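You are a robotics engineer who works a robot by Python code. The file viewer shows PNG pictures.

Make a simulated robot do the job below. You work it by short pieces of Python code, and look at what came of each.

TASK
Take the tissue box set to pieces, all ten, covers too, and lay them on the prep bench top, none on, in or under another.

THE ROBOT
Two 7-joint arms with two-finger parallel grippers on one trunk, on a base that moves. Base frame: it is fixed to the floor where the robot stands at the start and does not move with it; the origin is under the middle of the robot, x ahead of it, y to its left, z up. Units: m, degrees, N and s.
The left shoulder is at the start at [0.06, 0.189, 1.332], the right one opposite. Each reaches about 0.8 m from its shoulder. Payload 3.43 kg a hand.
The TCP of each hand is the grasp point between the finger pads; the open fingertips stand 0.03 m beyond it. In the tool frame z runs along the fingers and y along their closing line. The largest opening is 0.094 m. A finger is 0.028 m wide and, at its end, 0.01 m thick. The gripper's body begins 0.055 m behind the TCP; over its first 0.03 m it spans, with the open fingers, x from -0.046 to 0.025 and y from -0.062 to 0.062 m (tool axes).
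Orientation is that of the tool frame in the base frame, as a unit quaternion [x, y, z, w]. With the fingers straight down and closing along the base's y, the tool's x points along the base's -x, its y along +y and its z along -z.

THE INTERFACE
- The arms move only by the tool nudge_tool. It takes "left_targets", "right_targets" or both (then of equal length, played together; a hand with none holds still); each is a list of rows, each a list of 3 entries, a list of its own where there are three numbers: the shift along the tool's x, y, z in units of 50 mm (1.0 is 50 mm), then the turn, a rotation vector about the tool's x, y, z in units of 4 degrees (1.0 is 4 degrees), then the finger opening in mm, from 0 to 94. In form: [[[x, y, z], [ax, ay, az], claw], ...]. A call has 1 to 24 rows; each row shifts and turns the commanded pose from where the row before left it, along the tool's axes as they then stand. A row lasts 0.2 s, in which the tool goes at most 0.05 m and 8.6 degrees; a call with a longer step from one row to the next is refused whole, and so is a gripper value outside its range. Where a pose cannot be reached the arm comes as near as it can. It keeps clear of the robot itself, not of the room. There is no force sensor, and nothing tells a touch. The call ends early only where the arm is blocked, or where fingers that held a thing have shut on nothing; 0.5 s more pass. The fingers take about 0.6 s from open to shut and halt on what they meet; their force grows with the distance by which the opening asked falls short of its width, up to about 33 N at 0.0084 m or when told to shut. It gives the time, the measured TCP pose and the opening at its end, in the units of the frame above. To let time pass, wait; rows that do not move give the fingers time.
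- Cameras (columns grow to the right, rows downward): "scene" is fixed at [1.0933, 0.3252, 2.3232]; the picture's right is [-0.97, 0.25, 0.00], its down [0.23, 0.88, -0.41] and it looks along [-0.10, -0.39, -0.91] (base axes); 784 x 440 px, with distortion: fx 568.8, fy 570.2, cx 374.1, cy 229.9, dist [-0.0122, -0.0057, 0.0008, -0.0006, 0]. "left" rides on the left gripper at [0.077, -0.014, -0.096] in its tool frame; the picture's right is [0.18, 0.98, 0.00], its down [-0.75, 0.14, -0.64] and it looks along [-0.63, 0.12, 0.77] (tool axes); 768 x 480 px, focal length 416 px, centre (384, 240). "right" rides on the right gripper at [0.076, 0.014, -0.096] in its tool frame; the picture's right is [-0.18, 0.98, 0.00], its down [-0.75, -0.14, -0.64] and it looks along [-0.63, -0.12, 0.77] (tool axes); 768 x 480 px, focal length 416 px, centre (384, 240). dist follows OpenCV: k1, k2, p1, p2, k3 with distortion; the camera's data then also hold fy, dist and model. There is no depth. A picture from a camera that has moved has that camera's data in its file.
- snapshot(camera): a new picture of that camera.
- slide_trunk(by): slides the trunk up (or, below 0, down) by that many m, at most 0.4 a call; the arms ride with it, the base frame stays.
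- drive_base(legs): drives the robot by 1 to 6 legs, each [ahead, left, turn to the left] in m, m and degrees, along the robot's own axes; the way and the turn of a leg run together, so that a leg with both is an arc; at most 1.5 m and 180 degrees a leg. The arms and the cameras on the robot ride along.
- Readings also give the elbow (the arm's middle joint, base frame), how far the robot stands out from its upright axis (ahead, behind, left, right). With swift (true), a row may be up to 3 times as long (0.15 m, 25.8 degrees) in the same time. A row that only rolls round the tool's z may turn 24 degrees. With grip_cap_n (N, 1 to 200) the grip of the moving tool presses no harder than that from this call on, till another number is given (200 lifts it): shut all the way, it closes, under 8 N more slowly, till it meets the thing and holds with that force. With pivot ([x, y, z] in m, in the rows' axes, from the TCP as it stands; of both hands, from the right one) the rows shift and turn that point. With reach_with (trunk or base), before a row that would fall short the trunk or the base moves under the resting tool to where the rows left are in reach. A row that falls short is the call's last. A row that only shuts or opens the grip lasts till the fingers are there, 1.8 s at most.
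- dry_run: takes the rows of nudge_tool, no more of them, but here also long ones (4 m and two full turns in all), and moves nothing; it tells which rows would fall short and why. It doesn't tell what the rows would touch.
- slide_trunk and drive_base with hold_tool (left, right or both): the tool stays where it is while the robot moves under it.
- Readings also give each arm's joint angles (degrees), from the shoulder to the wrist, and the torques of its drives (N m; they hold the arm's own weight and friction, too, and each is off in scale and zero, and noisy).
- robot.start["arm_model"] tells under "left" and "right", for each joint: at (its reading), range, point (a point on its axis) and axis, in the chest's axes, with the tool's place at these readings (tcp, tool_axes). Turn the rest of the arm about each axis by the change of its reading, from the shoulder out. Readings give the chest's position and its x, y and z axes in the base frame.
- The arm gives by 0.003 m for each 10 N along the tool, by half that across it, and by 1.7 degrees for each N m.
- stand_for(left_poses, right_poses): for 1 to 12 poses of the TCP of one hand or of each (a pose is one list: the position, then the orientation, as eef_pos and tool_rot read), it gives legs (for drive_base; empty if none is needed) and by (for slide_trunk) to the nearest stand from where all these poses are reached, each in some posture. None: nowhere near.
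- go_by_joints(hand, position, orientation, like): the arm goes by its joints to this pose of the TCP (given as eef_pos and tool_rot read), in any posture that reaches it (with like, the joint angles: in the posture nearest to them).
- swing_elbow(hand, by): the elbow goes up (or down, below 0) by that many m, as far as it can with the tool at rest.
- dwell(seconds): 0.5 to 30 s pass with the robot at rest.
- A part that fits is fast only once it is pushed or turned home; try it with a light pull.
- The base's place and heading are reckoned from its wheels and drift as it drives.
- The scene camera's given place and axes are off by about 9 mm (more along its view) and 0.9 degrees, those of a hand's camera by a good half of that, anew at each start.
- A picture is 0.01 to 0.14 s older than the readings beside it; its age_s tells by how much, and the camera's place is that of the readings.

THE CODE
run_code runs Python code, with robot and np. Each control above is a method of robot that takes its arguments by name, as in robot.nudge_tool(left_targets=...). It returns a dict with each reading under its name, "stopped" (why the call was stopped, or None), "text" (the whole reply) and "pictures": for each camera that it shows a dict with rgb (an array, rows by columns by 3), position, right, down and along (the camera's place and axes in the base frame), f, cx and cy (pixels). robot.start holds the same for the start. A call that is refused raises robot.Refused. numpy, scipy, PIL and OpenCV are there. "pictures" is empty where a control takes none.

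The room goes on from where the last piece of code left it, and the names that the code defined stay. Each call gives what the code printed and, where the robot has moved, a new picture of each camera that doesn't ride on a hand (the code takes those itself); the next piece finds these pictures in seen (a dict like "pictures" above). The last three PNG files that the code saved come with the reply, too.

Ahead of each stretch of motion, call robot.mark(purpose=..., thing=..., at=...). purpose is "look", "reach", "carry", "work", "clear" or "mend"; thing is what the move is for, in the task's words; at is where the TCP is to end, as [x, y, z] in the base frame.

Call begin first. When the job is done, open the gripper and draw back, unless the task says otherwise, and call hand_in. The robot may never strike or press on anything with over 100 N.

Request:
begin()

```text
The code runs in /workdir/runs/start0.
time: 0.0
left_eef_pos: [0.3607, 0.385, 1.1424]
left_tool_rot: [0.0, 1.0, 0.0, -0.001]
left_finger_gap: 0.094
left_joint angles: [33.3, 21.0, 24.6, 105.1, 0.0, 29.3, -33.3]
left_joint torques: [-1.03, -9.98, -6.07, -2.23, -0.3, -0.08, -0.01]
left_elbow: [0.2218, 0.2988, 1.5651]
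right_eef_pos: [0.3462, -0.2238, 1.2022]
right_tool_rot: [0.0, 1.0, 0.001, -0.001]
right_finger_gap: 0.094
right_joint angles: [7.2, 4.5, 22.2, 121.1, 0.1, 32.2, -7.3]
right_joint torques: [0.33, -8.37, -5.14, -3.62, 0.02, 0.08, 0.09]
right_elbow: [0.1737, -0.2012, 1.616]
trunk travel left (down, up): [-0.904, 0.086]
robot x, y, heading: [-0.0016, 0.0022, 0.0]
stands out: [0.415, 0.23, 0.447, 0.286]
chest position: [0.0001, 0.0011, 1.331]
chest axes: [[1.0, 0.0, -0.0012], [0.0, 1.0, -0.0005], [0.0012, 0.0005, 1.0]]
at 0 s; pictures: scene
```

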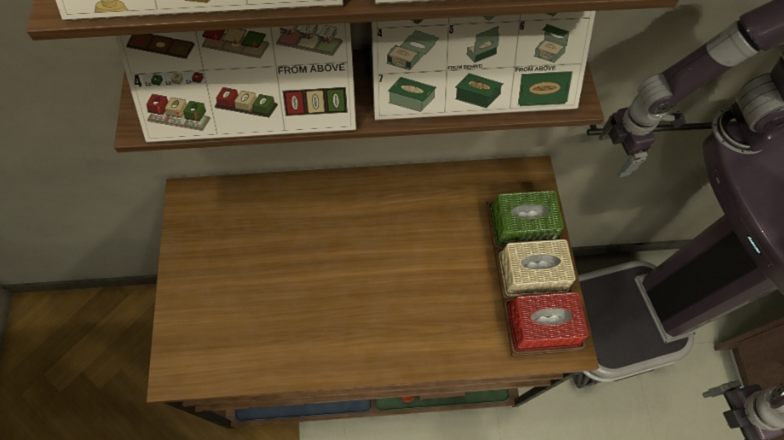

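```python
from PIL import Image
import cv2
print(robot.start.keys())
print(robot.start['arm_model'])
P={}
for c in ['scene','left','right']:
    r=robot.snapshot(camera=c)
    p=r['pictures'][c]; P[c]=p
    print(c,{k:v for k,v in p.items() if k!='rgb'})
    Image.fromarray(p['rgb']).save(f'{c}0.png')
im=Image.fromarray(P['scene']['rgb'])
im.crop((100,0,620,160)).resize((1560,480),Image.LANCZOS).save('sheets.png')
```

```text
dict_keys(['stopped', 'text', 'time', 'left_eef_pos', 'left_tool_rot', 'left_finger_gap', 'left_joint angles', 'left_joint torques', 'left_elbow', 'right_eef_pos', 'right_tool_rot', 'right_finger_gap', 'right_joint angles', 'right_joint torques', 'right_elbow', 'trunk travel left (down, up)', 'robot x, y, heading', 'stands out', 'chest position', 'chest axes', 'pictures', 'arm_model'])
{'left': {'at': [33.25, 20.99, 24.63, 105.05, 0.0, 29.33, -33.25], 'range': [[-129.0, 129.0], [-18.0, 155.0], [-26.0, 95.0], [2.0, 147.0], [-164.0, 164.0], [-115.0, 55.0], [-172.0, 172.0]], 'point': [[0.0586, 0.1882, -0.0994], [0.0585, 0.1882, 0.0006], [0.1058, 0.2193, 0.1489], [0.2209, 0.2948, 0.2353], [0.2817, 0.3346, 0.1769], [0.3572, 0.3841, 0.0167], [0.3573, 0.3841, -0.0533]], 'axis': [[-0.0012, -0.0005, 1.0], [-0.5483, 0.8363, -0.0002], [-0.5483, 0.8363, -0.0002], [-0.5483, 0.8363, -0.0002], [-0.4107, -0.269, 0.8712], [-0.5483, 0.8363, -0.0002], [-0.0012, -0.0006, 1.0]], 'slides': [False, False, False, False, False, False, False], 'tcp': [0.3575, 0.3842, -0.1883], 'tool_axes': [[-1.0, 0.0, -0.0012], [0.0, 1.0, 0.0006], [0.0012, 0.0006, -1.0]]}, 'right': {'at': [7.17, 4.51, 22.18, 121.1, 0.07, 32.19, -7.27], 'range': [[-129.0, 129.0], [-18.0, 155.0], [-26.0, 95.0], [2.0, 147.0], [-164.0, 164.0], [-115.0, 55.0], [-172.0, 172.0]], 'point': [[0.0586, -0.1894, -0.0996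], [0.0585, -0.1895, 0.0004], [0.0707, -0.1911, 0.1587], [0.172, -0.2039, 0.285], [0.247, -0.2133, 0.2304], [0.3444, -0.2255, 0.0749], [0.3445, -0.2254, 0.0049]], 'axis': [[0.0012, 0.0005, -1.0], [0.1248, 0.9922, 0.0006], [0.1248, 0.9922, 0.0006], [0.1248, 0.9922, 0.0006], [0.5298, -0.0661, -0.8455], [0.1259, 0.992, 0.0013], [0.0016, 0.0011, -1.0]], 'slides': [False, False, False, False, False, False, False], 'tcp': [0.3447, -0.2253, -0.1301], 'tool_axes': [[-1.0, -0.0006, -0.0016], [-0.0006, 1.0, 0.0011], [0.0016, 0.0011, -1.0]]}}
scene {'position': array([1.0933, 0.3252, 2.3232]), 'right': array([-0.9674,  0.2532,  0.    ]), 'down': array([ 0.2313,  0.8837, -0.4069]), 'along': array([-0.103 , -0.3936, -0.9135]), 'f': 568.8, 'cx': 374.1, 'cy': 229.9, 'fy': 570.2, 'dist': array([-0.0122, -0.0057,  0.0008, -0.0006,  0.    ]), 'model': 'radial', 'age_s': 0.076}
left {'position': array([0.2838, 0.3709, 1.2385]), 'right': array([-1.845e-01,  9.828e-01,  4.000e-04]), 'down': array([0.7536, 0.1412, 0.642 ]), 'along': array([ 0.631 ,  0.1188, -0.7666]), 'f': 415.6, 'cx': 384.0, 'cy': 240.0, 'age_s': 0.08}
right {'position': array([ 0.2707, -0.2104,  1.2974]), 'right': array([ 1.836e-01,  9.830e-01, -2.000e-04]), 'down': array([ 0.7533, -0.1405,  0.6424]), 'along': array([ 0.6315, -0.1181, -0.7664]), 'f': 415.6, 'cx': 384.0, 'cy': 240.0, 'age_s': 0.09}
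at 0 s; pictures: left0.png, right0.png, sheets.png
```

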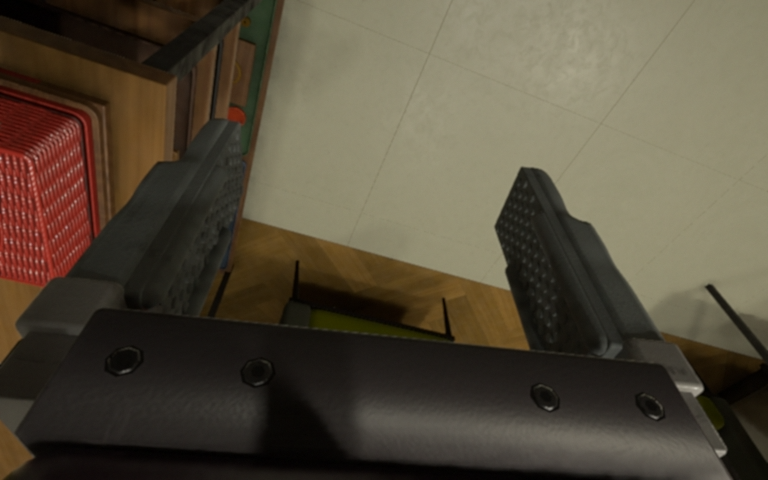

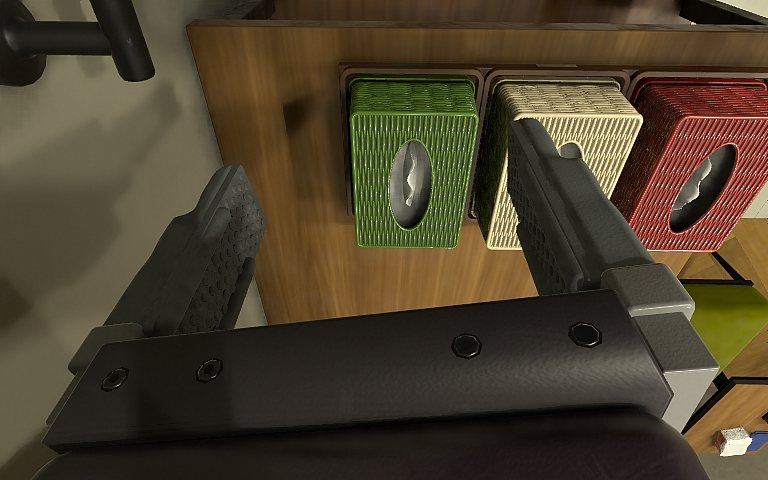

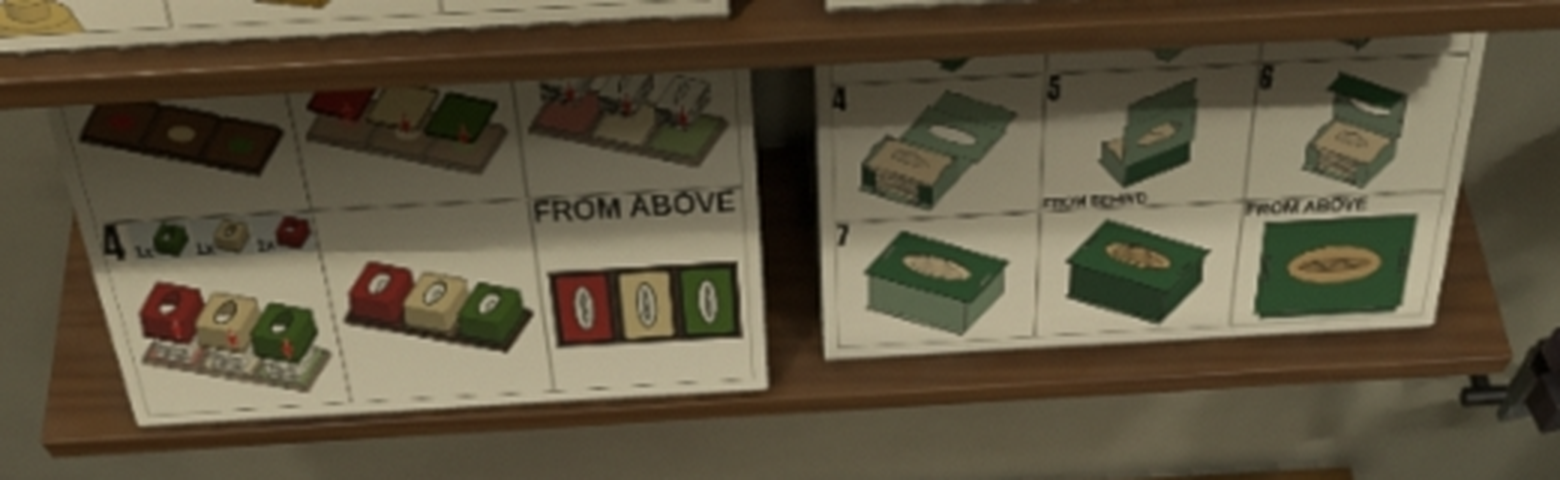

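```python
def crop(p,box,s,name):
    im=Image.fromarray(p['rgb'] if isinstance(p,dict) else p).crop(box)
    im=im.resize((int(im.width*s),int(im.height*s)),Image.BICUBIC); im.save(name)
crop(P['scene'],(470,160,630,390),5,'a.png')
crop(P['right'],(320,40,768,270),3.4,'b.png')
crop(P['scene'],(115,20,365,145),6,'c.png')
```

```text
at 0 s; pictures: a.png, b.png, c.png
```

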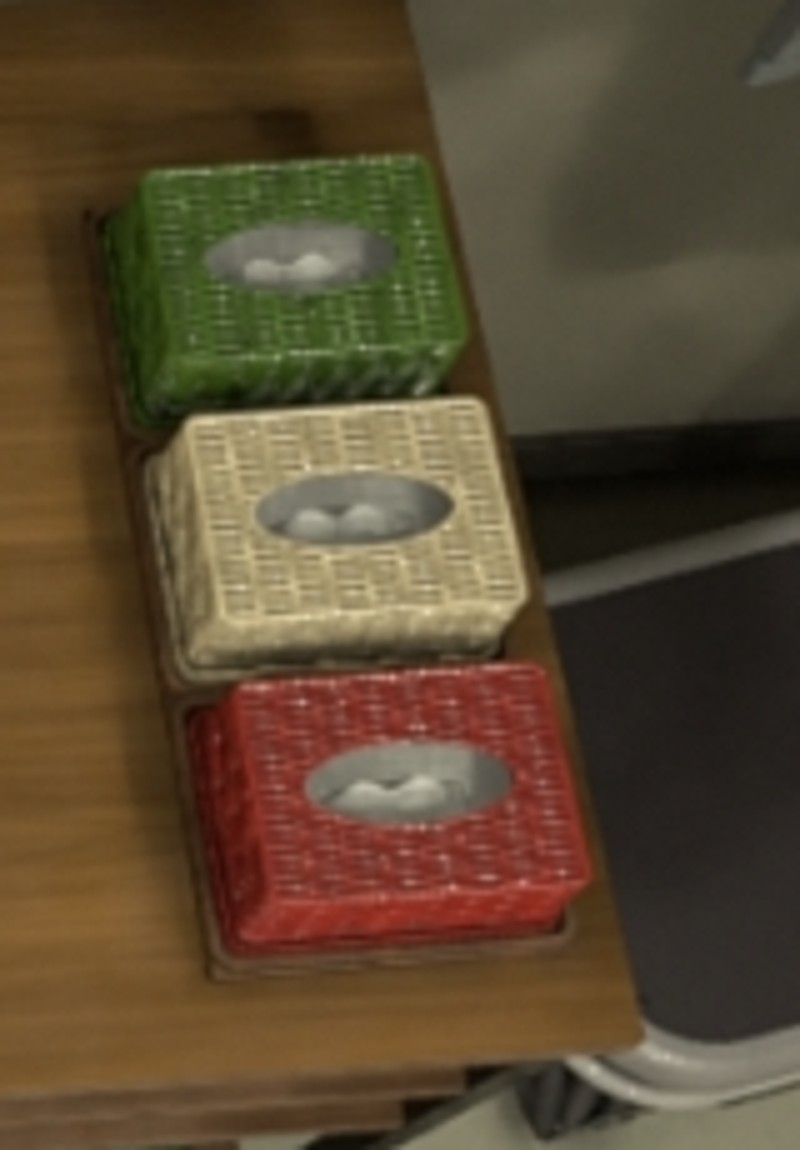

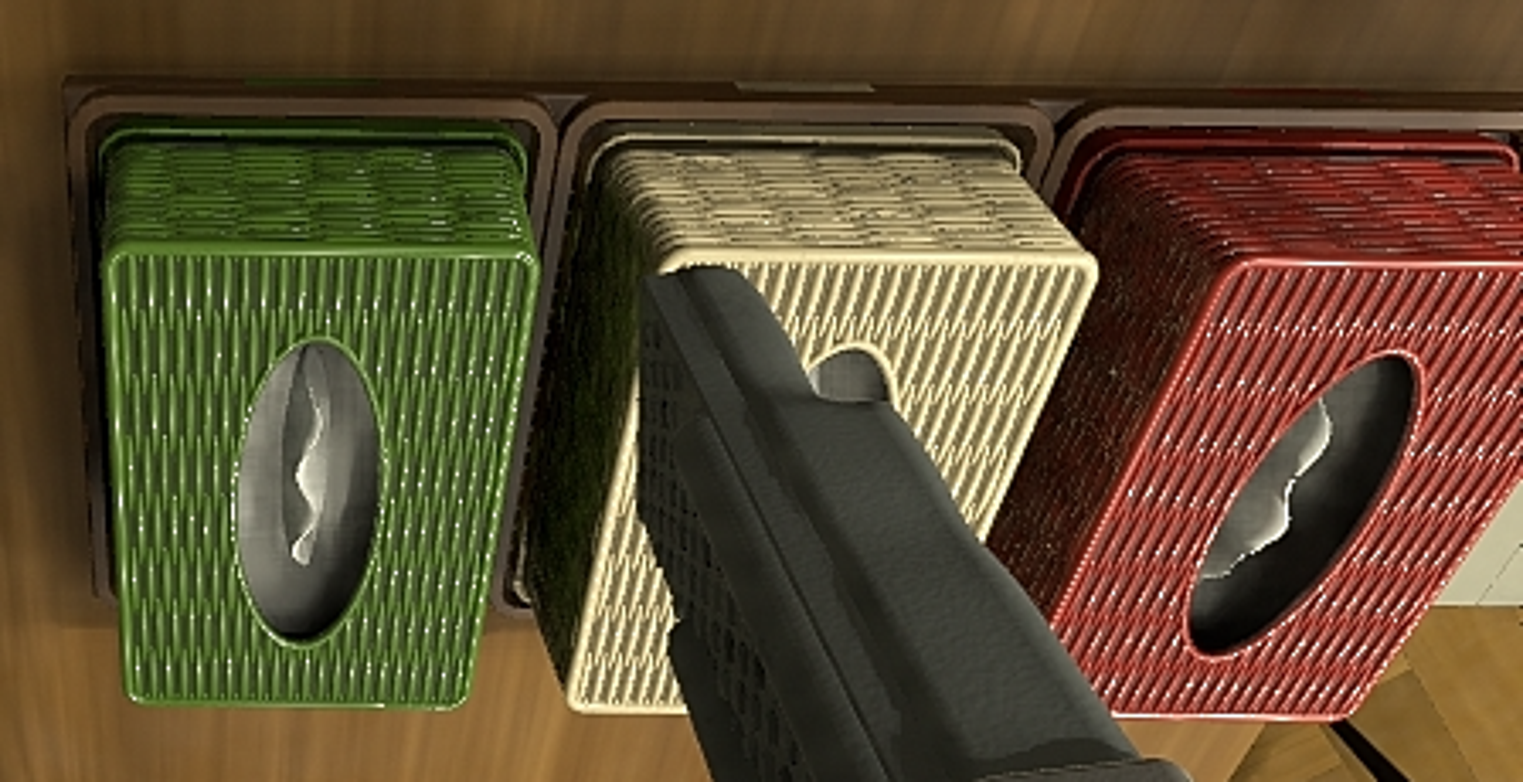

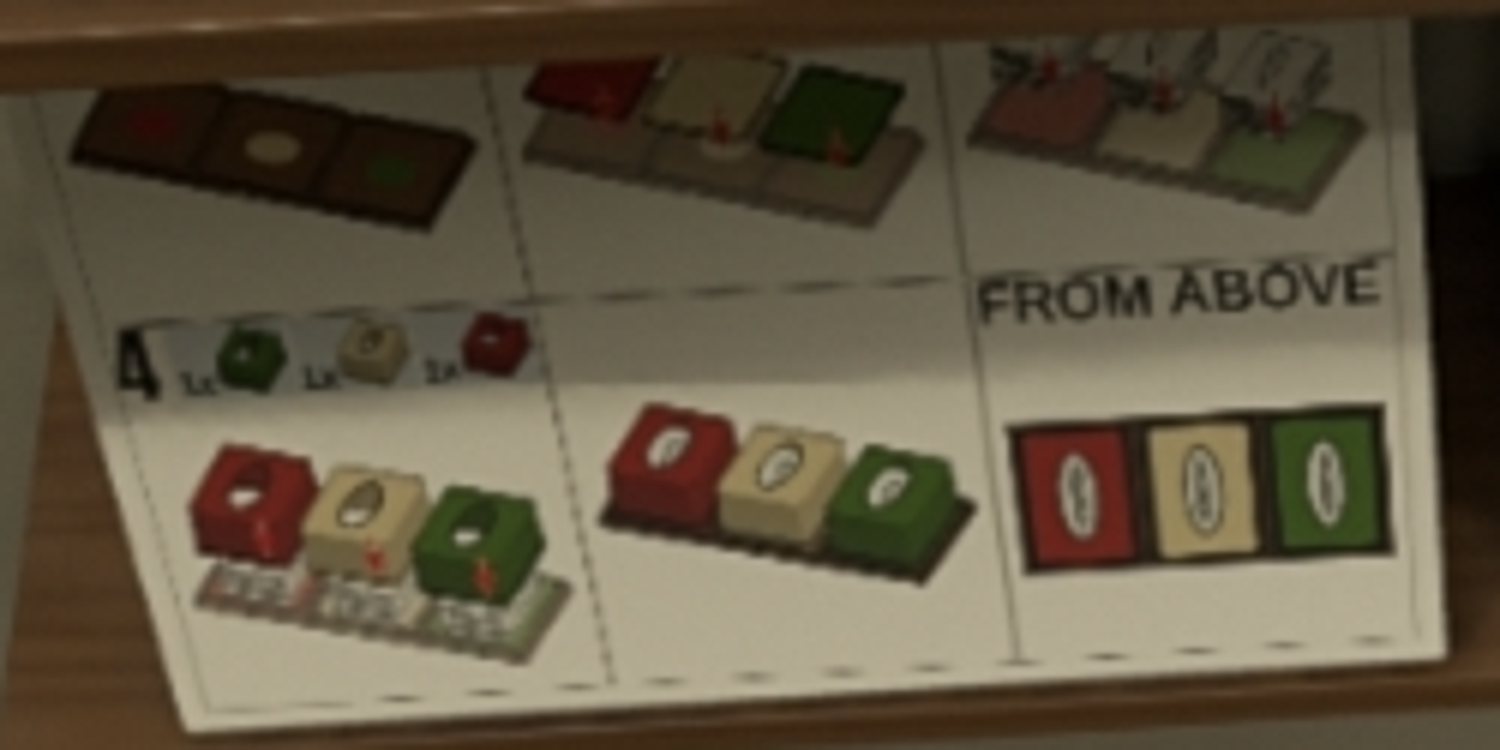

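```python
from scipy.spatial.transform import Rotation as R
np.set_printoptions(precision=4,suppress=True)
def ray(p,u,v):
    if 'dist' in p:
        K=np.array([[p['f'],0,p['cx']],[0,p['fy'],p['cy']],[0,0,1]])
        x,y=cv2.undistortPoints(np.array([[[u,v]]],float),K,np.array(p['dist']))[0,0]
    else:
        x,y=(u-p['cx'])/p['f'],(v-p['cy'])/p['f']
    d=np.array(p['along'])+x*np.array(p['right'])+y*np.array(p['down'])
    return np.array(p['position']),d/np.linalg.norm(d)
def onz(p,u,v,z):
    o,d=ray(p,u,v); return o+d*(z-o[2])/d[2]
def proj(p,X):
    X=np.atleast_2d(np.array(X,float))-p['position']
    c=np.stack([X@p['right'],X@p['down'],X@p['along']],1)
    if 'dist' in p:
        K=np.array([[p['f'],0,p['cx']],[0,p['fy'],p['cy']],[0,0,1]])
        return cv2.projectPoints(c,np.zeros(3),np.zeros(3),K,np.array(p['dist']))[0][:,0]
    return np.stack([p['cx']+p['f']*c[:,0]/c[:,2],p['cy']+p['f']*c[:,1]/c[:,2]],1)
def tri(obs):
    A=np.zeros((3,3));b=np.zeros(3);rs=[]
    for p,u,v in obs:
        o,d=ray(p,u,v);M=np.eye(3)-np.outer(d,d);A+=M;b+=M@o;rs.append((o,M))
    X=np.linalg.solve(A,b)
    return X,[round(float(np.linalg.norm(M@(X-o))),4) for o,M in rs]
S=P['scene'];Rr=P['right'];L=P['left']
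sa=lambda u,v:(S,470+u/5-.5,160+v/5-.5)
rb=lambda u,v:(Rr,320+u/3.4-.5,40+v/3.4-.5)
pts={'g near right':(sa(428,153),rb(103,245)),'g near left':(sa(470,343),rb(542,248)),'g far right':(sa(140,170),rb(125,708)),'g far left':(sa(167,360),rb(468,712)),
'c near left':(sa(531,603),rb(1103,255)),'c far right':(sa(186,414),rb(566,714)),'r near right':(sa(545,660),rb(1228,258)),'r far left':(sa(268,903),rb(1352,722)),
'g oval near':(sa(400,252),rb(312,338)),'g oval far':(sa(203,262),rb(300,645)),'r oval near':(sa(513,775),rb(1400,352)),'r oval far':(sa(304,788),rb(1205,657)),
'table corner':((S,550.5,156),(Rr,187,25))}
for k,v in pts.items(): print(k,*tri(v))
print('corner left',tri([(S,598.5,368),(L,169,82)]))
```

```text
g near right [ 0.418  -0.2687  0.9252] [0.0018, 0.0018]
g near left [ 0.4405 -0.1526  0.9269] [0.0003, 0.0003]
g far right [ 0.5784 -0.2984  0.9294] [0.0028, 0.0028]
g far left [ 0.6032 -0.1843  0.929 ] [0.0007, 0.0007]
c near left [ 0.4684 -0.0055  0.9318] [0.0003, 0.0003]
c far right [ 0.6059 -0.1512  0.9334] [0.0013, 0.0013]
r near right [0.4742 0.0258 0.9344] [0.0008, 0.0008]
r far left [0.6564 0.1084 0.9376] [0.0017, 0.0017]
g oval near [ 0.4559 -0.2162  0.9241] [0.0023, 0.0023]
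g oval far [ 0.5638 -0.2361  0.9276] [0.0019, 0.0019]
r oval near [0.5128 0.0788 0.935 ] [0.0022, 0.0022]
r oval far [0.6187 0.0562 0.9344] [0.0006, 0.0006]
table corner [ 0.3371 -0.4272  0.8238] [0.0033, 0.0033]
corner left (array([0.4597, 0.2029, 0.8389]), [0.0073, 0.0073])
at 0 s; pictures: none, as the robot has not moved
```

```python
for z in (0.825,):
    for uv in [(550.5,156),(598.5,368),(147,401),(166,179)]: print(onz(S,*uv,z))
    print('tray',[onz(*sa(*uv),z+.01) for uv in [(83,208),(210,982),(577,945)]])
    print('tray R',[onz(*rb(*uv),z+.005) for uv in [(62,75),(93,600)]])
    print('edge R',[onz(Rr,*uv,z) for uv in [(187,25),(760,33),(268,325)]])
crop(P['left'],(0,40,260,330),4,'a.png')
crop(P['right'],(330,50,500,260),6,'b.png')
crop(P['scene'],(0,0,784,440),2,'c.png')
```

```text
[ 0.3382 -0.4229  0.825 ]
[0.4572 0.2085 0.825 ]
[ 1.6047 -0.0064  0.825 ]
[ 1.4874 -0.6407  0.825 ]
tray [array([ 0.5843, -0.3221,  0.835 ]), array([0.6693, 0.1222, 0.835 ]), array([0.4756, 0.1532, 0.835 ])]
tray R [array([ 0.3997, -0.2854,  0.83  ]), array([ 0.6032, -0.3255,  0.83  ])]
edge R [array([ 0.3372, -0.4303,  0.825 ]), array([0.4544, 0.1553, 0.825 ]), array([ 0.817 , -0.5238,  0.825 ])]
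at 0 s; pictures: a.png, b.png, c.png
```

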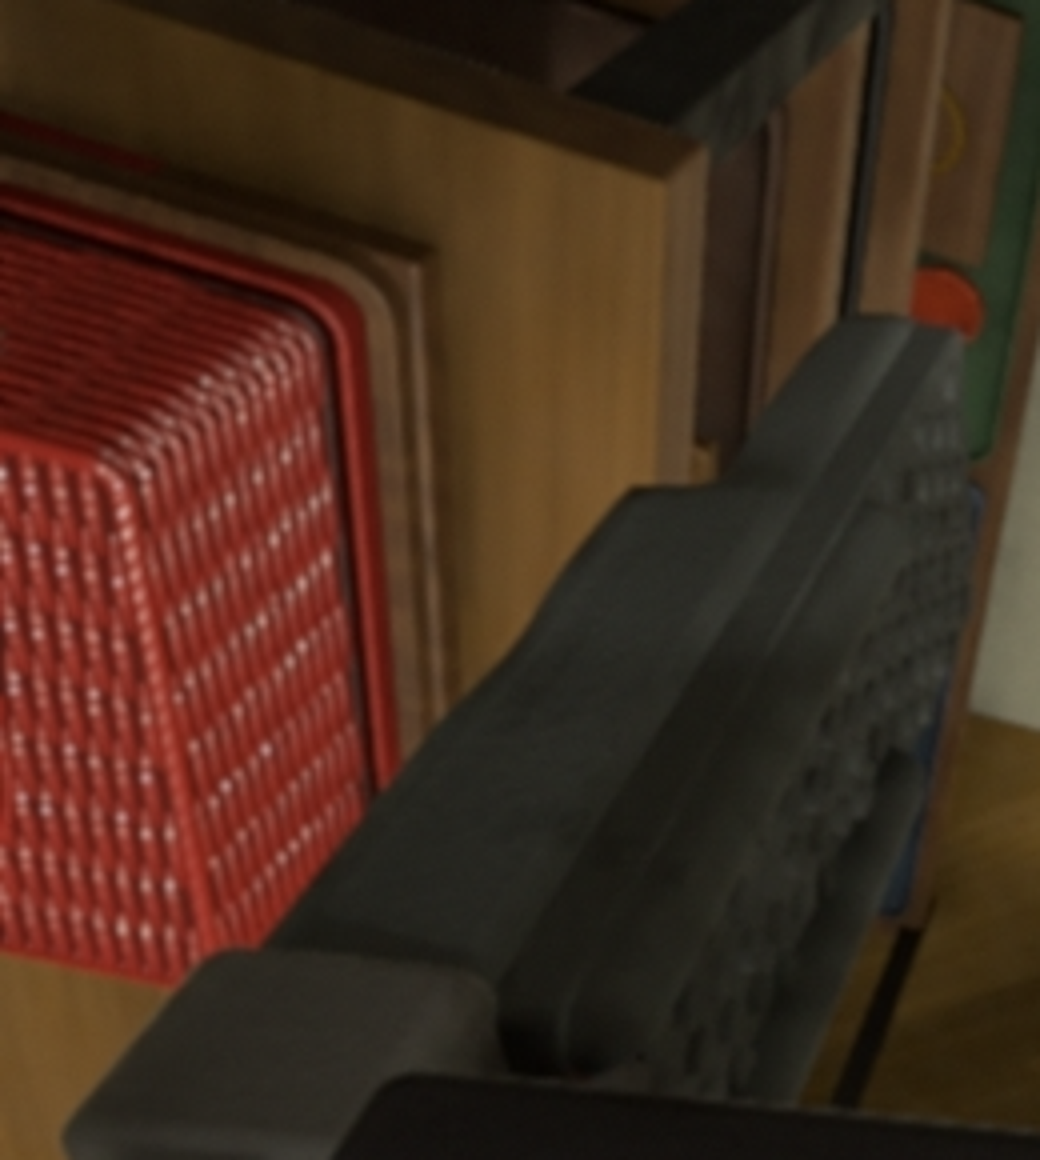

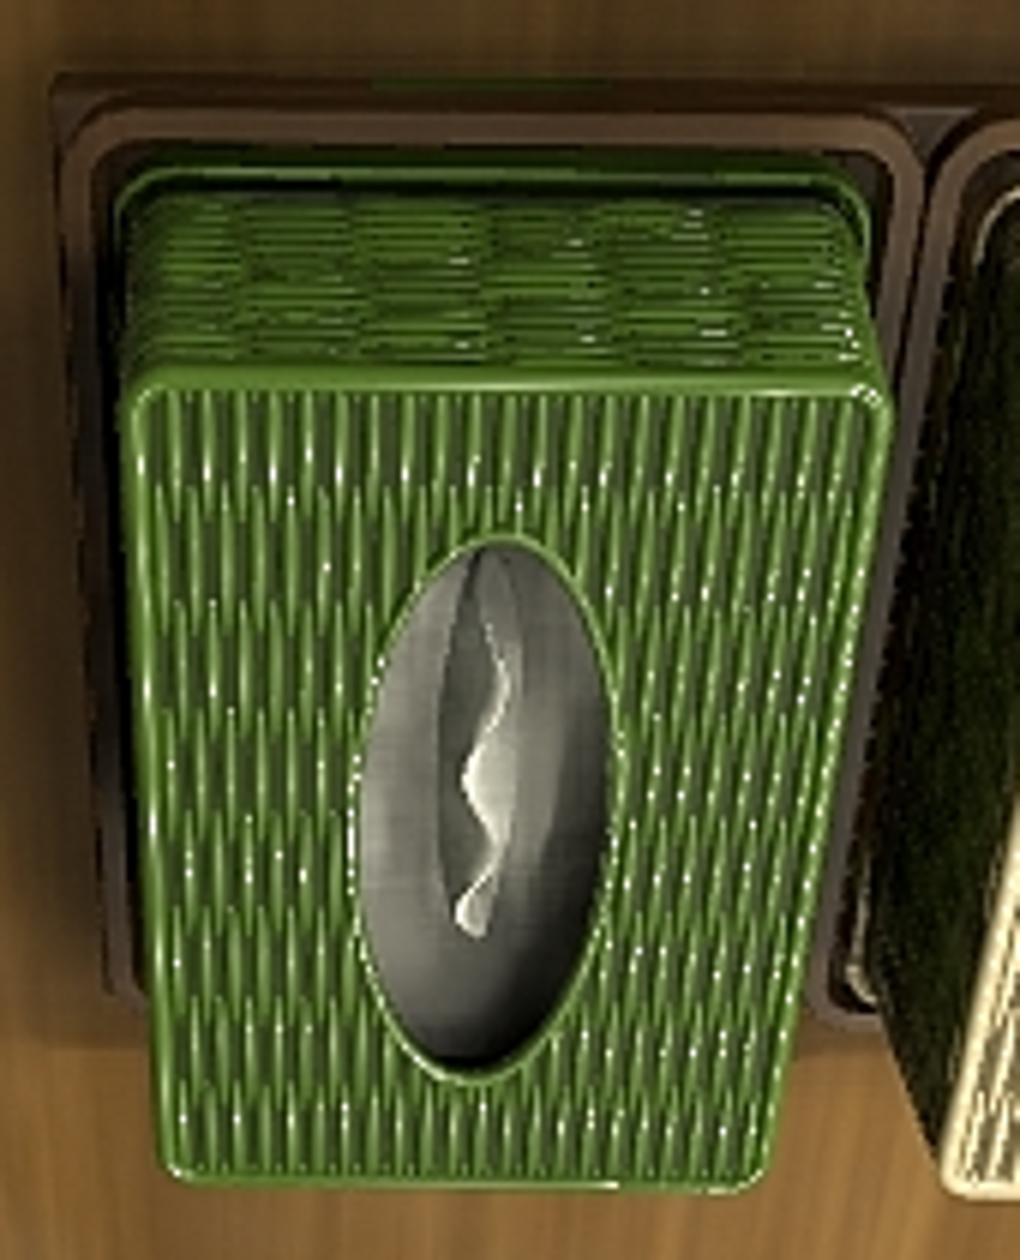

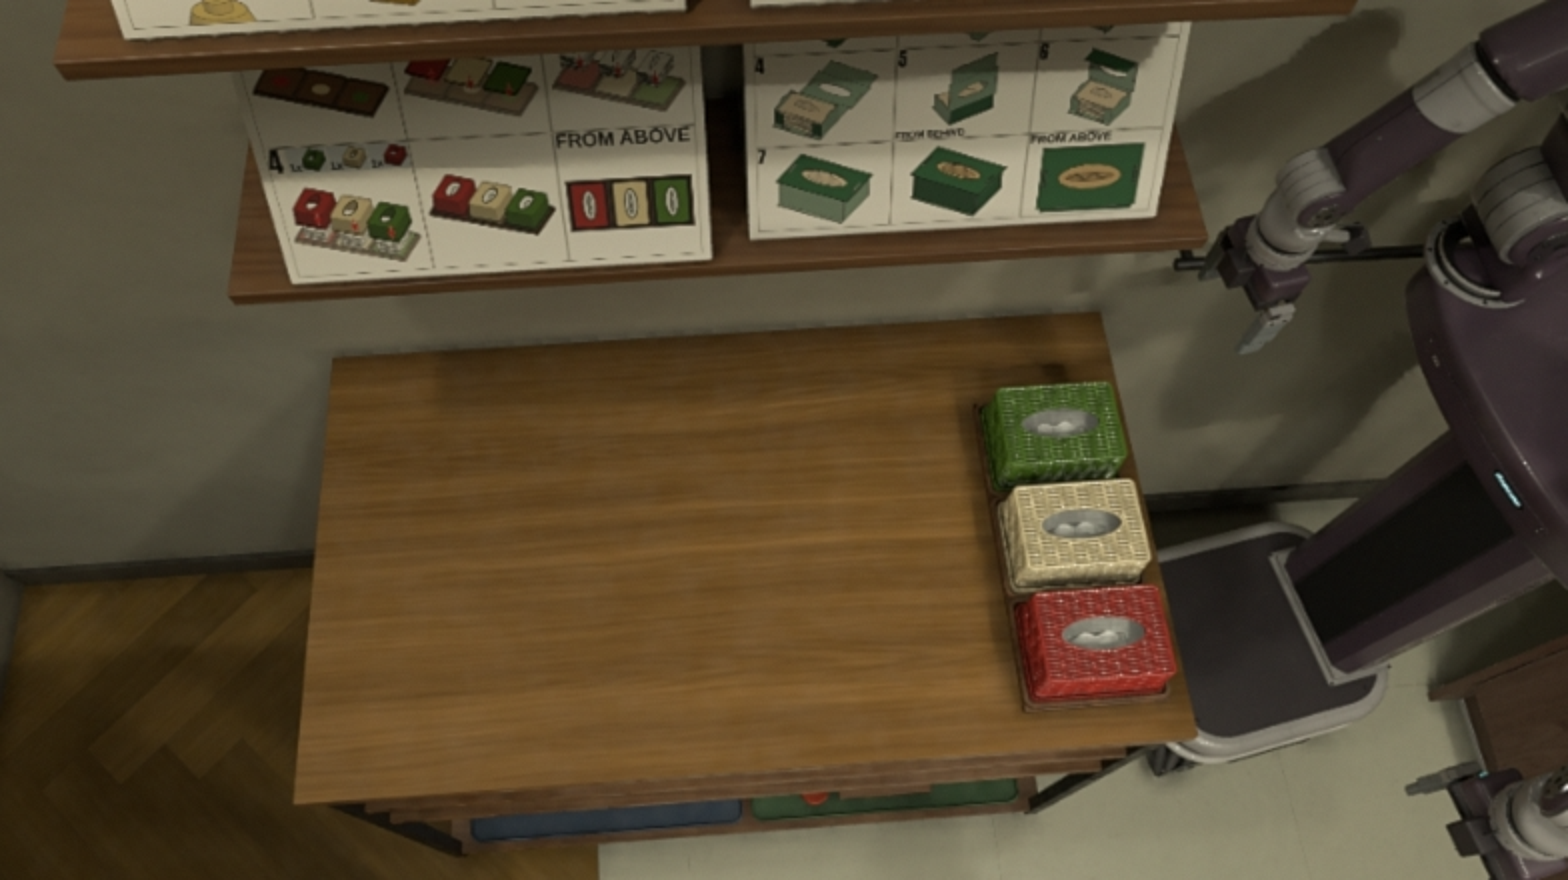

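```python
crop(S,(480,240,784,440),5,'a.png')
g=lambda p,gm: (255*(p['rgb']/255.)**gm).astype(np.uint8)
crop(g(L,.6),(0,0,340,320),3.5,'b.png')
crop(g(Rr,.6),(0,0,768,200),2,'c.png')
for z in (0,.1,.15,.2,.25):
    print(z,[onz(S,*uv,z) for uv in [(583,386),(603,378),(690,352),(650,262),(715,346),(517,404),(230,427)]])
```

```text
0 [array([0.196 , 0.1941, 0.    ]), array([0.1055, 0.1856, 0.    ]), array([-0.2846,  0.181 ,  0.    ]), array([-0.2988, -0.2219,  0.    ]), array([-0.397 ,  0.1852,  0.    ]), array([0.4758, 0.1917, 0.    ]), array([ 1.5834, -0.0097,  0.    ])]
0.1 [array([0.2346, 0.1997, 0.1   ]), array([0.148 , 0.1916, 0.1   ]), array([-0.2253,  0.1872,  0.1   ]), array([-0.2389, -0.1983,  0.1   ]), array([-0.3328,  0.1913,  0.1   ]), array([0.5024, 0.1975, 0.1   ]), array([1.5623, 0.0047, 0.1   ])]
0.15 [array([0.2539, 0.2026, 0.15  ]), array([0.1693, 0.1946, 0.15  ]), array([-0.1956,  0.1903,  0.15  ]), array([-0.2089, -0.1866,  0.15  ]), array([-0.3007,  0.1943,  0.15  ]), array([0.5157, 0.2003, 0.15  ]), array([1.5517, 0.0119, 0.15  ])]
0.2 [array([0.2732, 0.2054, 0.2   ]), array([0.1905, 0.1976, 0.2   ]), array([-0.166 ,  0.1934,  0.2   ]), array([-0.179 , -0.1748,  0.2   ]), array([-0.2687,  0.1973,  0.2   ]), array([0.529 , 0.2032, 0.2   ]), array([1.5412, 0.0191, 0.2   ])]
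0.25 [array([0.2925, 0.2082, 0.25  ]), array([0.2118, 0.2006, 0.25  ]), array([-0.1363,  0.1965,  0.25  ]), array([-0.149, -0.163,  0.25 ]), array([-0.2366,  0.2003,  0.25  ]), array([0.5423, 0.2061, 0.25  ]), array([1.5306, 0.0263, 0.25  ])]
at 0 s; pictures: a.png, b.png, c.png
```

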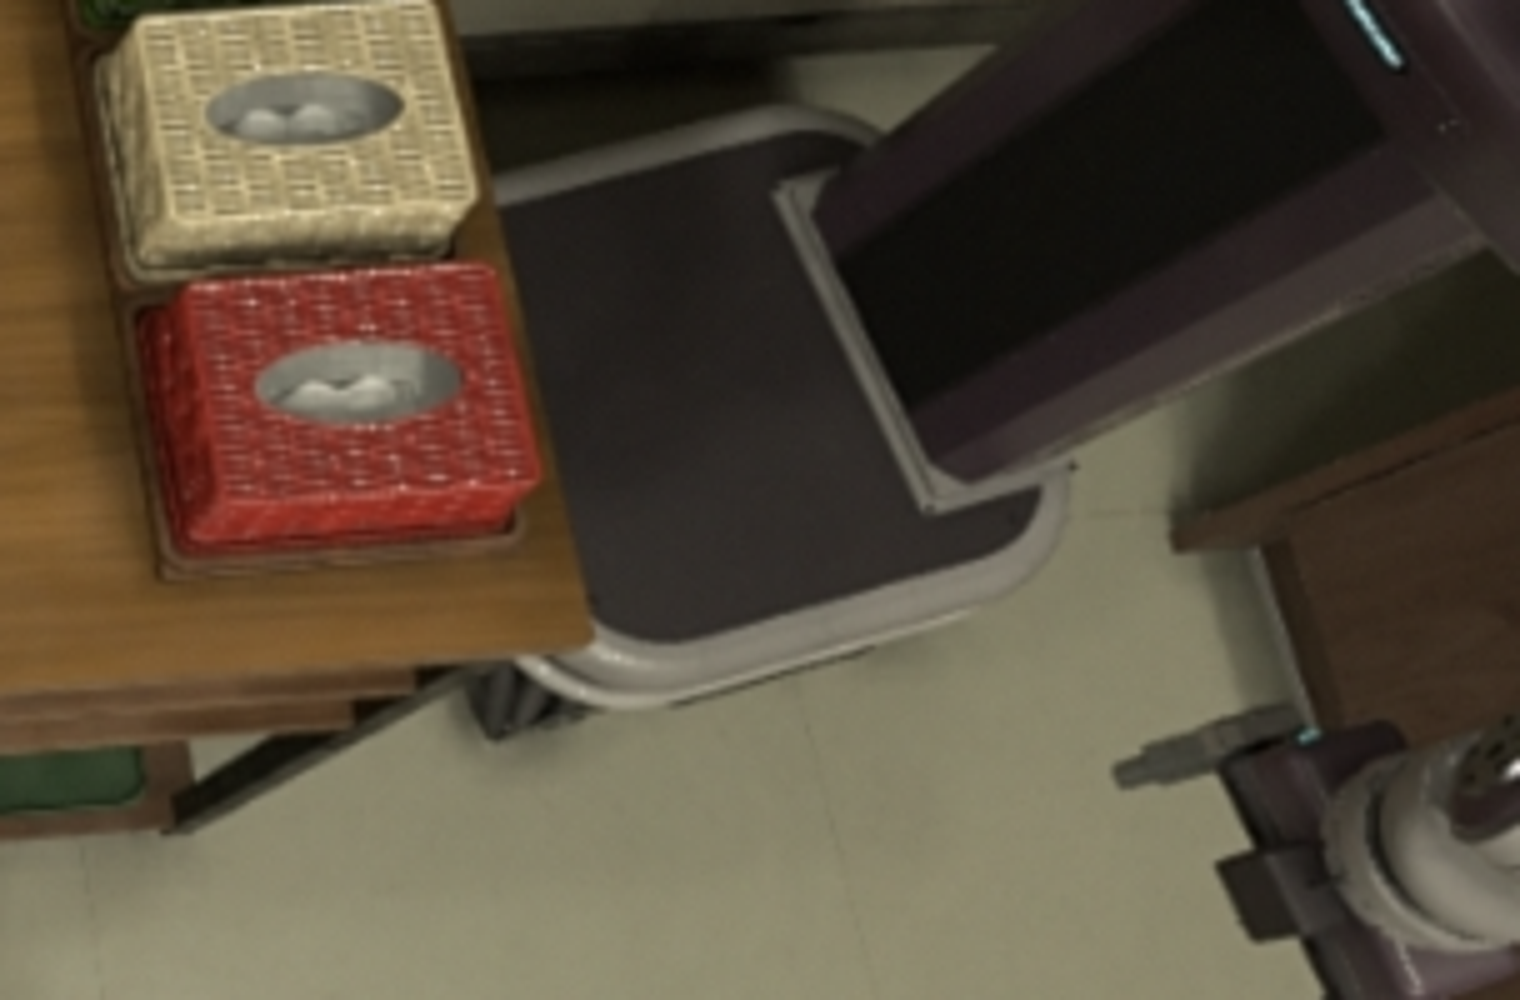

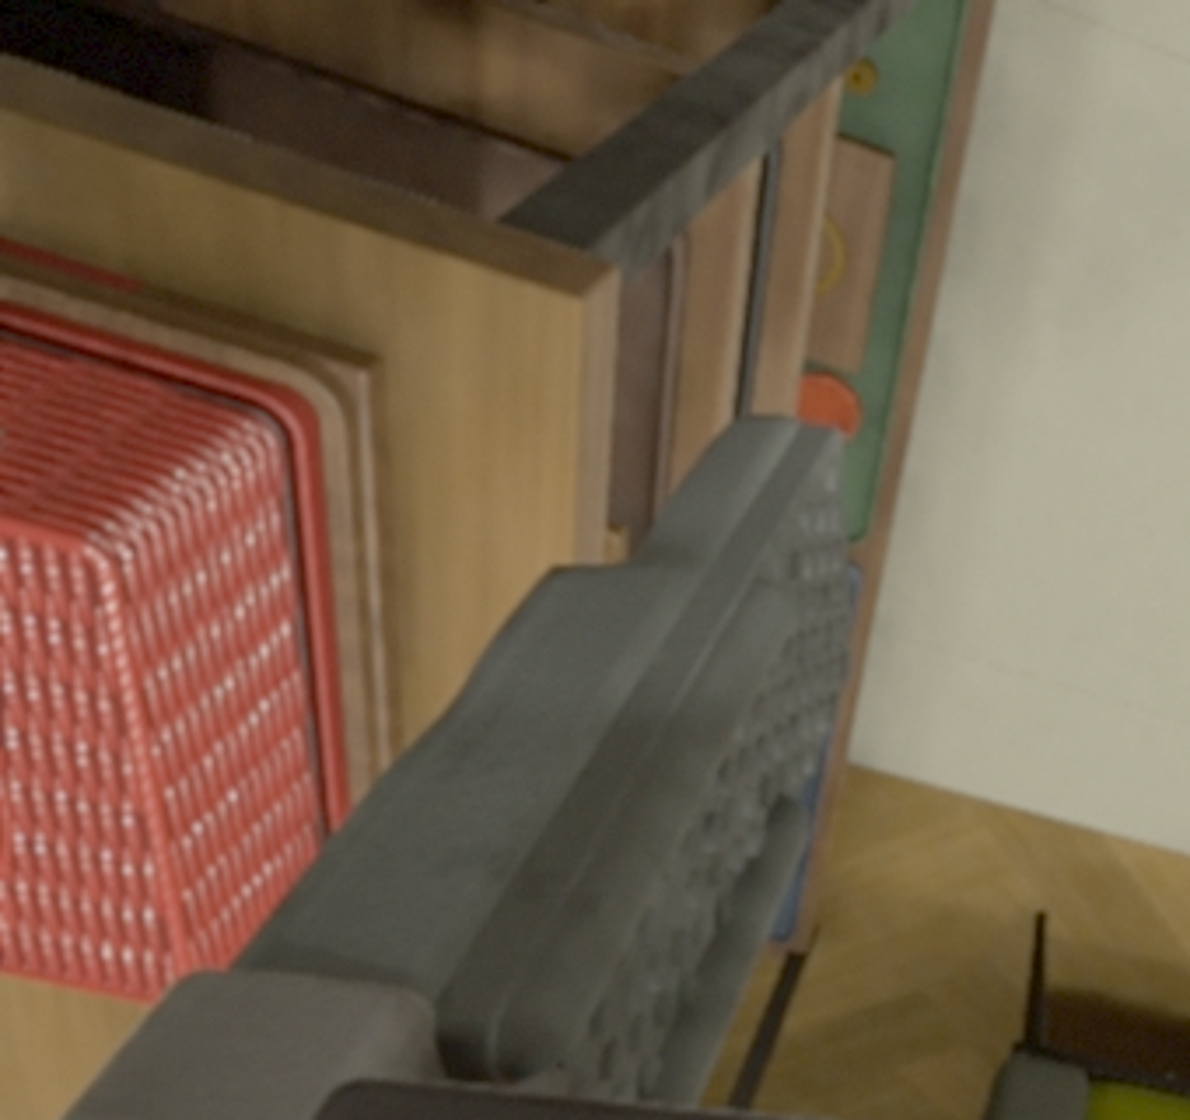

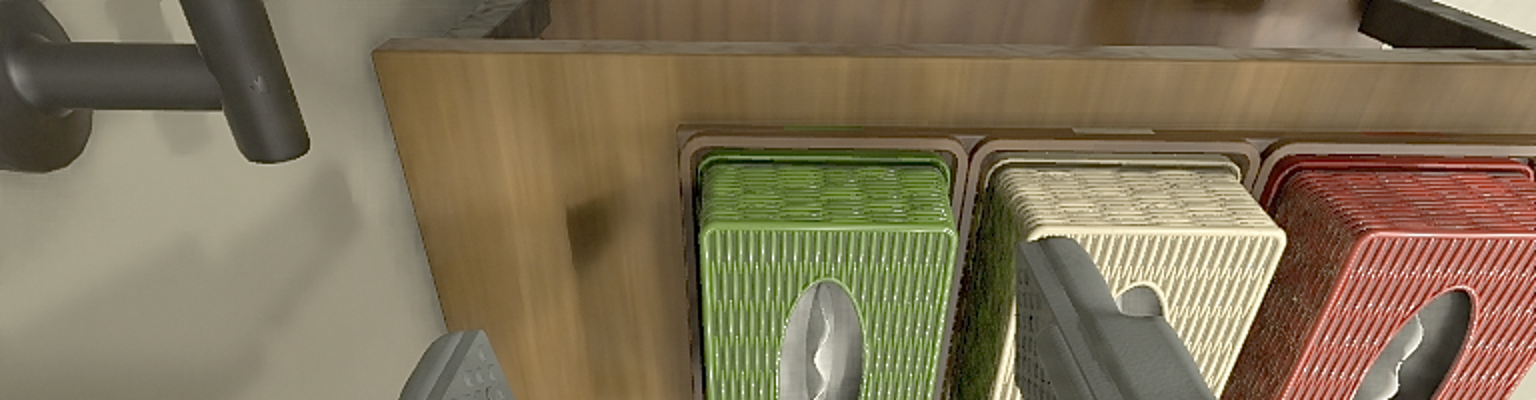

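```python
th=np.radians(-11.1); C0=np.array([0.3372,-0.429,0]); EU=np.array([np.cos(th),np.sin(th),0]); EV=np.array([-np.sin(th),np.cos(th),0]); EZ=np.array([0,0,1.])
T2B=lambda u,v,z: C0+u*EU+v*EV+z*EZ
B2T=lambda X: np.array([(X-C0)@EU,(X-C0)@EV,X[2]])
def ortho(p,z,ur,vr,res,f=None):
    f=f or T2B
    us=np.arange(ur[0],ur[1],res); vs=np.arange(vr[1],vr[0],-res)
    U,V=np.meshgrid(us,vs); o=f(0,0,z)
    X=o+U.reshape(-1,1)*(f(1,0,z)-o)+V.reshape(-1,1)*(f(0,1,z)-o)
    q=proj(p,X).astype(np.float32); q[((X-p['position'])@p['along'])<0.01]=-10
    return cv2.remap(p['rgb'],q[:,0].reshape(U.shape),q[:,1].reshape(U.shape),cv2.INTER_CUBIC)
a=ortho(S,0,(-1.1,1.6),(-.1,1.8),.004); b=ortho(L,0,(-1.1,1.6),(-.1,1.8),.004)
m=np.where(b.sum(2,keepdims=True)>0,b,a).copy()
px=lambda u,v:(int((u+1.1)/.004),int((1.8-v)/.004))
cv2.rectangle(m,px(0,0),px(1.17,.645),(255,255,0),1)
for (u,v,h) in [(-.413,.355,11),(-.33,.8,11),(-.13,.99,0),(.357,.945,-25)]:
    c,s=np.cos(np.radians(h)),np.sin(np.radians(h))
    cv2.polylines(m,[np.array([px(u+c*x-s*y,v+s*x+c*y) for x,y in [(.23,.2),(.23,-.2),(-.23,-.2),(-.23,.2)]])],True,(0,255,255),1)
    cv2.circle(m,px(u+c*.36-s*.385,v+s*.36+c*.385),15,(255,0,255),1)
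Image.fromarray(m).resize((1350,950)).save('a.png')
for z in (1.1,1.15,1.2,1.25,1.3): print('shelf',z,B2T(onz(S,603,121,z)),B2T(onz(S,115,146,z)))
print('tuft',[B2T(tri(o)[0]) for o in [(sa(320,255),rb(297,470)),(sa(243,270),rb(300,562)),(sa(425,772),rb(1330,425)),(sa(370,780),rb(1290,520))]])
for k,v in pts.items(): print(k,B2T(tri(v)[0]))
print('far leg/shelf corner',B2T(tri([(S,236,422),(L,231,272)])[0]), 'orange',B2T(tri([(S,408,397),(L,235,117)])[0]))
for z in (.1,.15,.2): print('low shelf edge',z,B2T(onz(L,284,0,z)),B2T(onz(L,232,268,z)),B2T(onz(S,500,407,z)))
```

```text
shelf 1.1 [-0.0465  0.0719  1.1   ] [1.2017 0.0698 1.1   ]
shelf 1.15 [-0.0202  0.1052  1.15  ] [1.177  0.1032 1.15  ]
shelf 1.2 [0.0061 0.1384 1.2   ] [1.1523 0.1365 1.2   ]
shelf 1.25 [0.0324 0.1717 1.25  ] [1.1276 0.1699 1.25  ]
shelf 1.3 [0.0587 0.2049 1.3   ] [1.1028 0.2032 1.3   ]
tuft [array([0.1195, 0.2299, 0.9233]), array([0.1603, 0.2326, 0.9145]), array([0.109 , 0.5291, 0.9241]), array([0.1398, 0.5319, 0.9272])]
g near right [0.0484 0.1729 0.9252]
g near left [0.0482 0.2911 0.9269]
g far right [0.2115 0.1746 0.9294]
g far left [0.2139 0.2913 0.929 ]
c near left [0.0472 0.4408 0.9318]
c far right [0.2102 0.3243 0.9334]
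r near right [0.0469 0.4726 0.9344]
r far left [0.2098 0.5888 0.9376]
g oval near [0.0755 0.2317 0.9241]
g oval far [0.1852 0.2329 0.9276]
r oval near [0.0746 0.5321 0.935 ]
r oval far [0.1829 0.5303 0.9344]
table corner [-0.0005  0.0018  0.8238]
far leg/shelf corner [1.1109 0.6379 0.0386] orange [0.444  0.5686 0.0384]
low shelf edge 0.1 [0.0679 0.6253 0.1   ] [1.0206 0.6447 0.1   ] [0.1073 0.6532 0.1   ]
low shelf edge 0.15 [0.0559 0.6318 0.15  ] [0.9667 0.6504 0.15  ] [0.1183 0.6585 0.15  ]
low shelf edge 0.2 [0.0438 0.6384 0.2   ] [0.9128 0.6561 0.2   ] [0.1293 0.6637 0.2   ]
at 0 s; pictures: a.png
```

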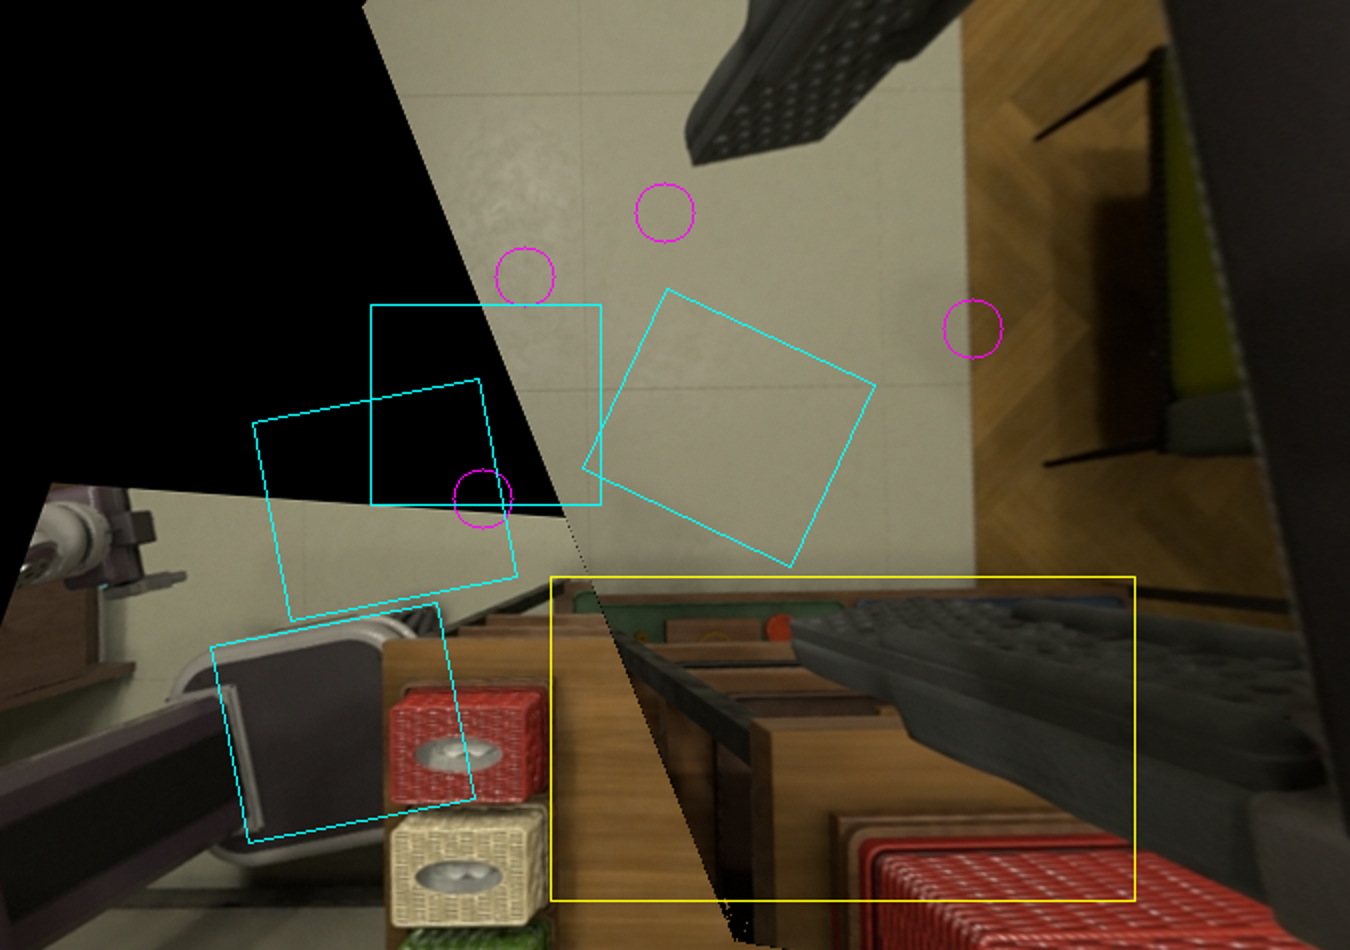

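```python
from scipy.spatial.transform import Slerp
def Rdown(yaw):  # yaw deg about base z, default hand
    return R.from_euler('z',yaw,degrees=True)*R.from_quat([0,1,0,0])
st=robot.snapshot(camera='right')
def pose(r=None,h='right'):
    r=r or robot.snapshot(camera=h)
    return np.array(r[h+'_eef_pos']),R.from_quat(r[h+'_tool_rot'])
print(st.keys())
def rows_from(p0,r0,seq):
    rows=[]
    for p,r,g in seq:
        d=r0.inv().apply(p-p0)/.05; a=np.degrees((r0.inv()*r).as_rotvec())/4
        rows.append([[float(x) for x in d],[float(x) for x in a],float(g)]); p0,r0=p,r
    return rows
stand=(0.357,0.95,-25)
def rel(u,v,z,dz=0.13):
    c,s=np.cos(np.radians(stand[2])),np.sin(np.radians(stand[2])); du,dv=u-stand[0],v-stand[1]
    return np.array([c*du+s*dv,-s*du+c*dv,z+dz])
p0,r0=np.array(robot.start['right_eef_pos']),R.from_quat(robot.start['right_tool_rot'])
# mirrored onto the left arm's free side is not needed: dry_run ignores the room
for name,t in dict(gpack=(.13,.232,.88),gbase=(.13,.297,.87),rcov=(.13,.573,.935),rcovup=(.13,.573,1.06),rbase=(.13,.597,.87),p1=(.77,.59,.92),p2=(.76,.43,.92),p3=(.565,.26,.92),p4=(.36,.214,.86),p5=(.36,.534,.86),p5up=(.33,.5,1.06)).items():
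    seq=[(rel(.45,.4,1.0),Rdown(25),94),(rel(.25,.4,1.0),Rdown(25),94),(rel(*t),Rdown(25),94)]
    r=robot.dry_run(right_targets=rows_from(p0,r0,seq)); print(name,r['text'][:400])
```

```text
dict_keys(['stopped', 'text', 'taken', 'pictures'])
gpack every row is in reach
gbase every row is in reach
rcov every row is in reach
rcovup every row is in reach
rbase every row is in reach
p1 every row is in reach
p2 every row is in reach
p3 every row is in reach
p4 every row is in reach
p5 every row is in reach
p5up every row is in reach
at 0 s; pictures: scene
```

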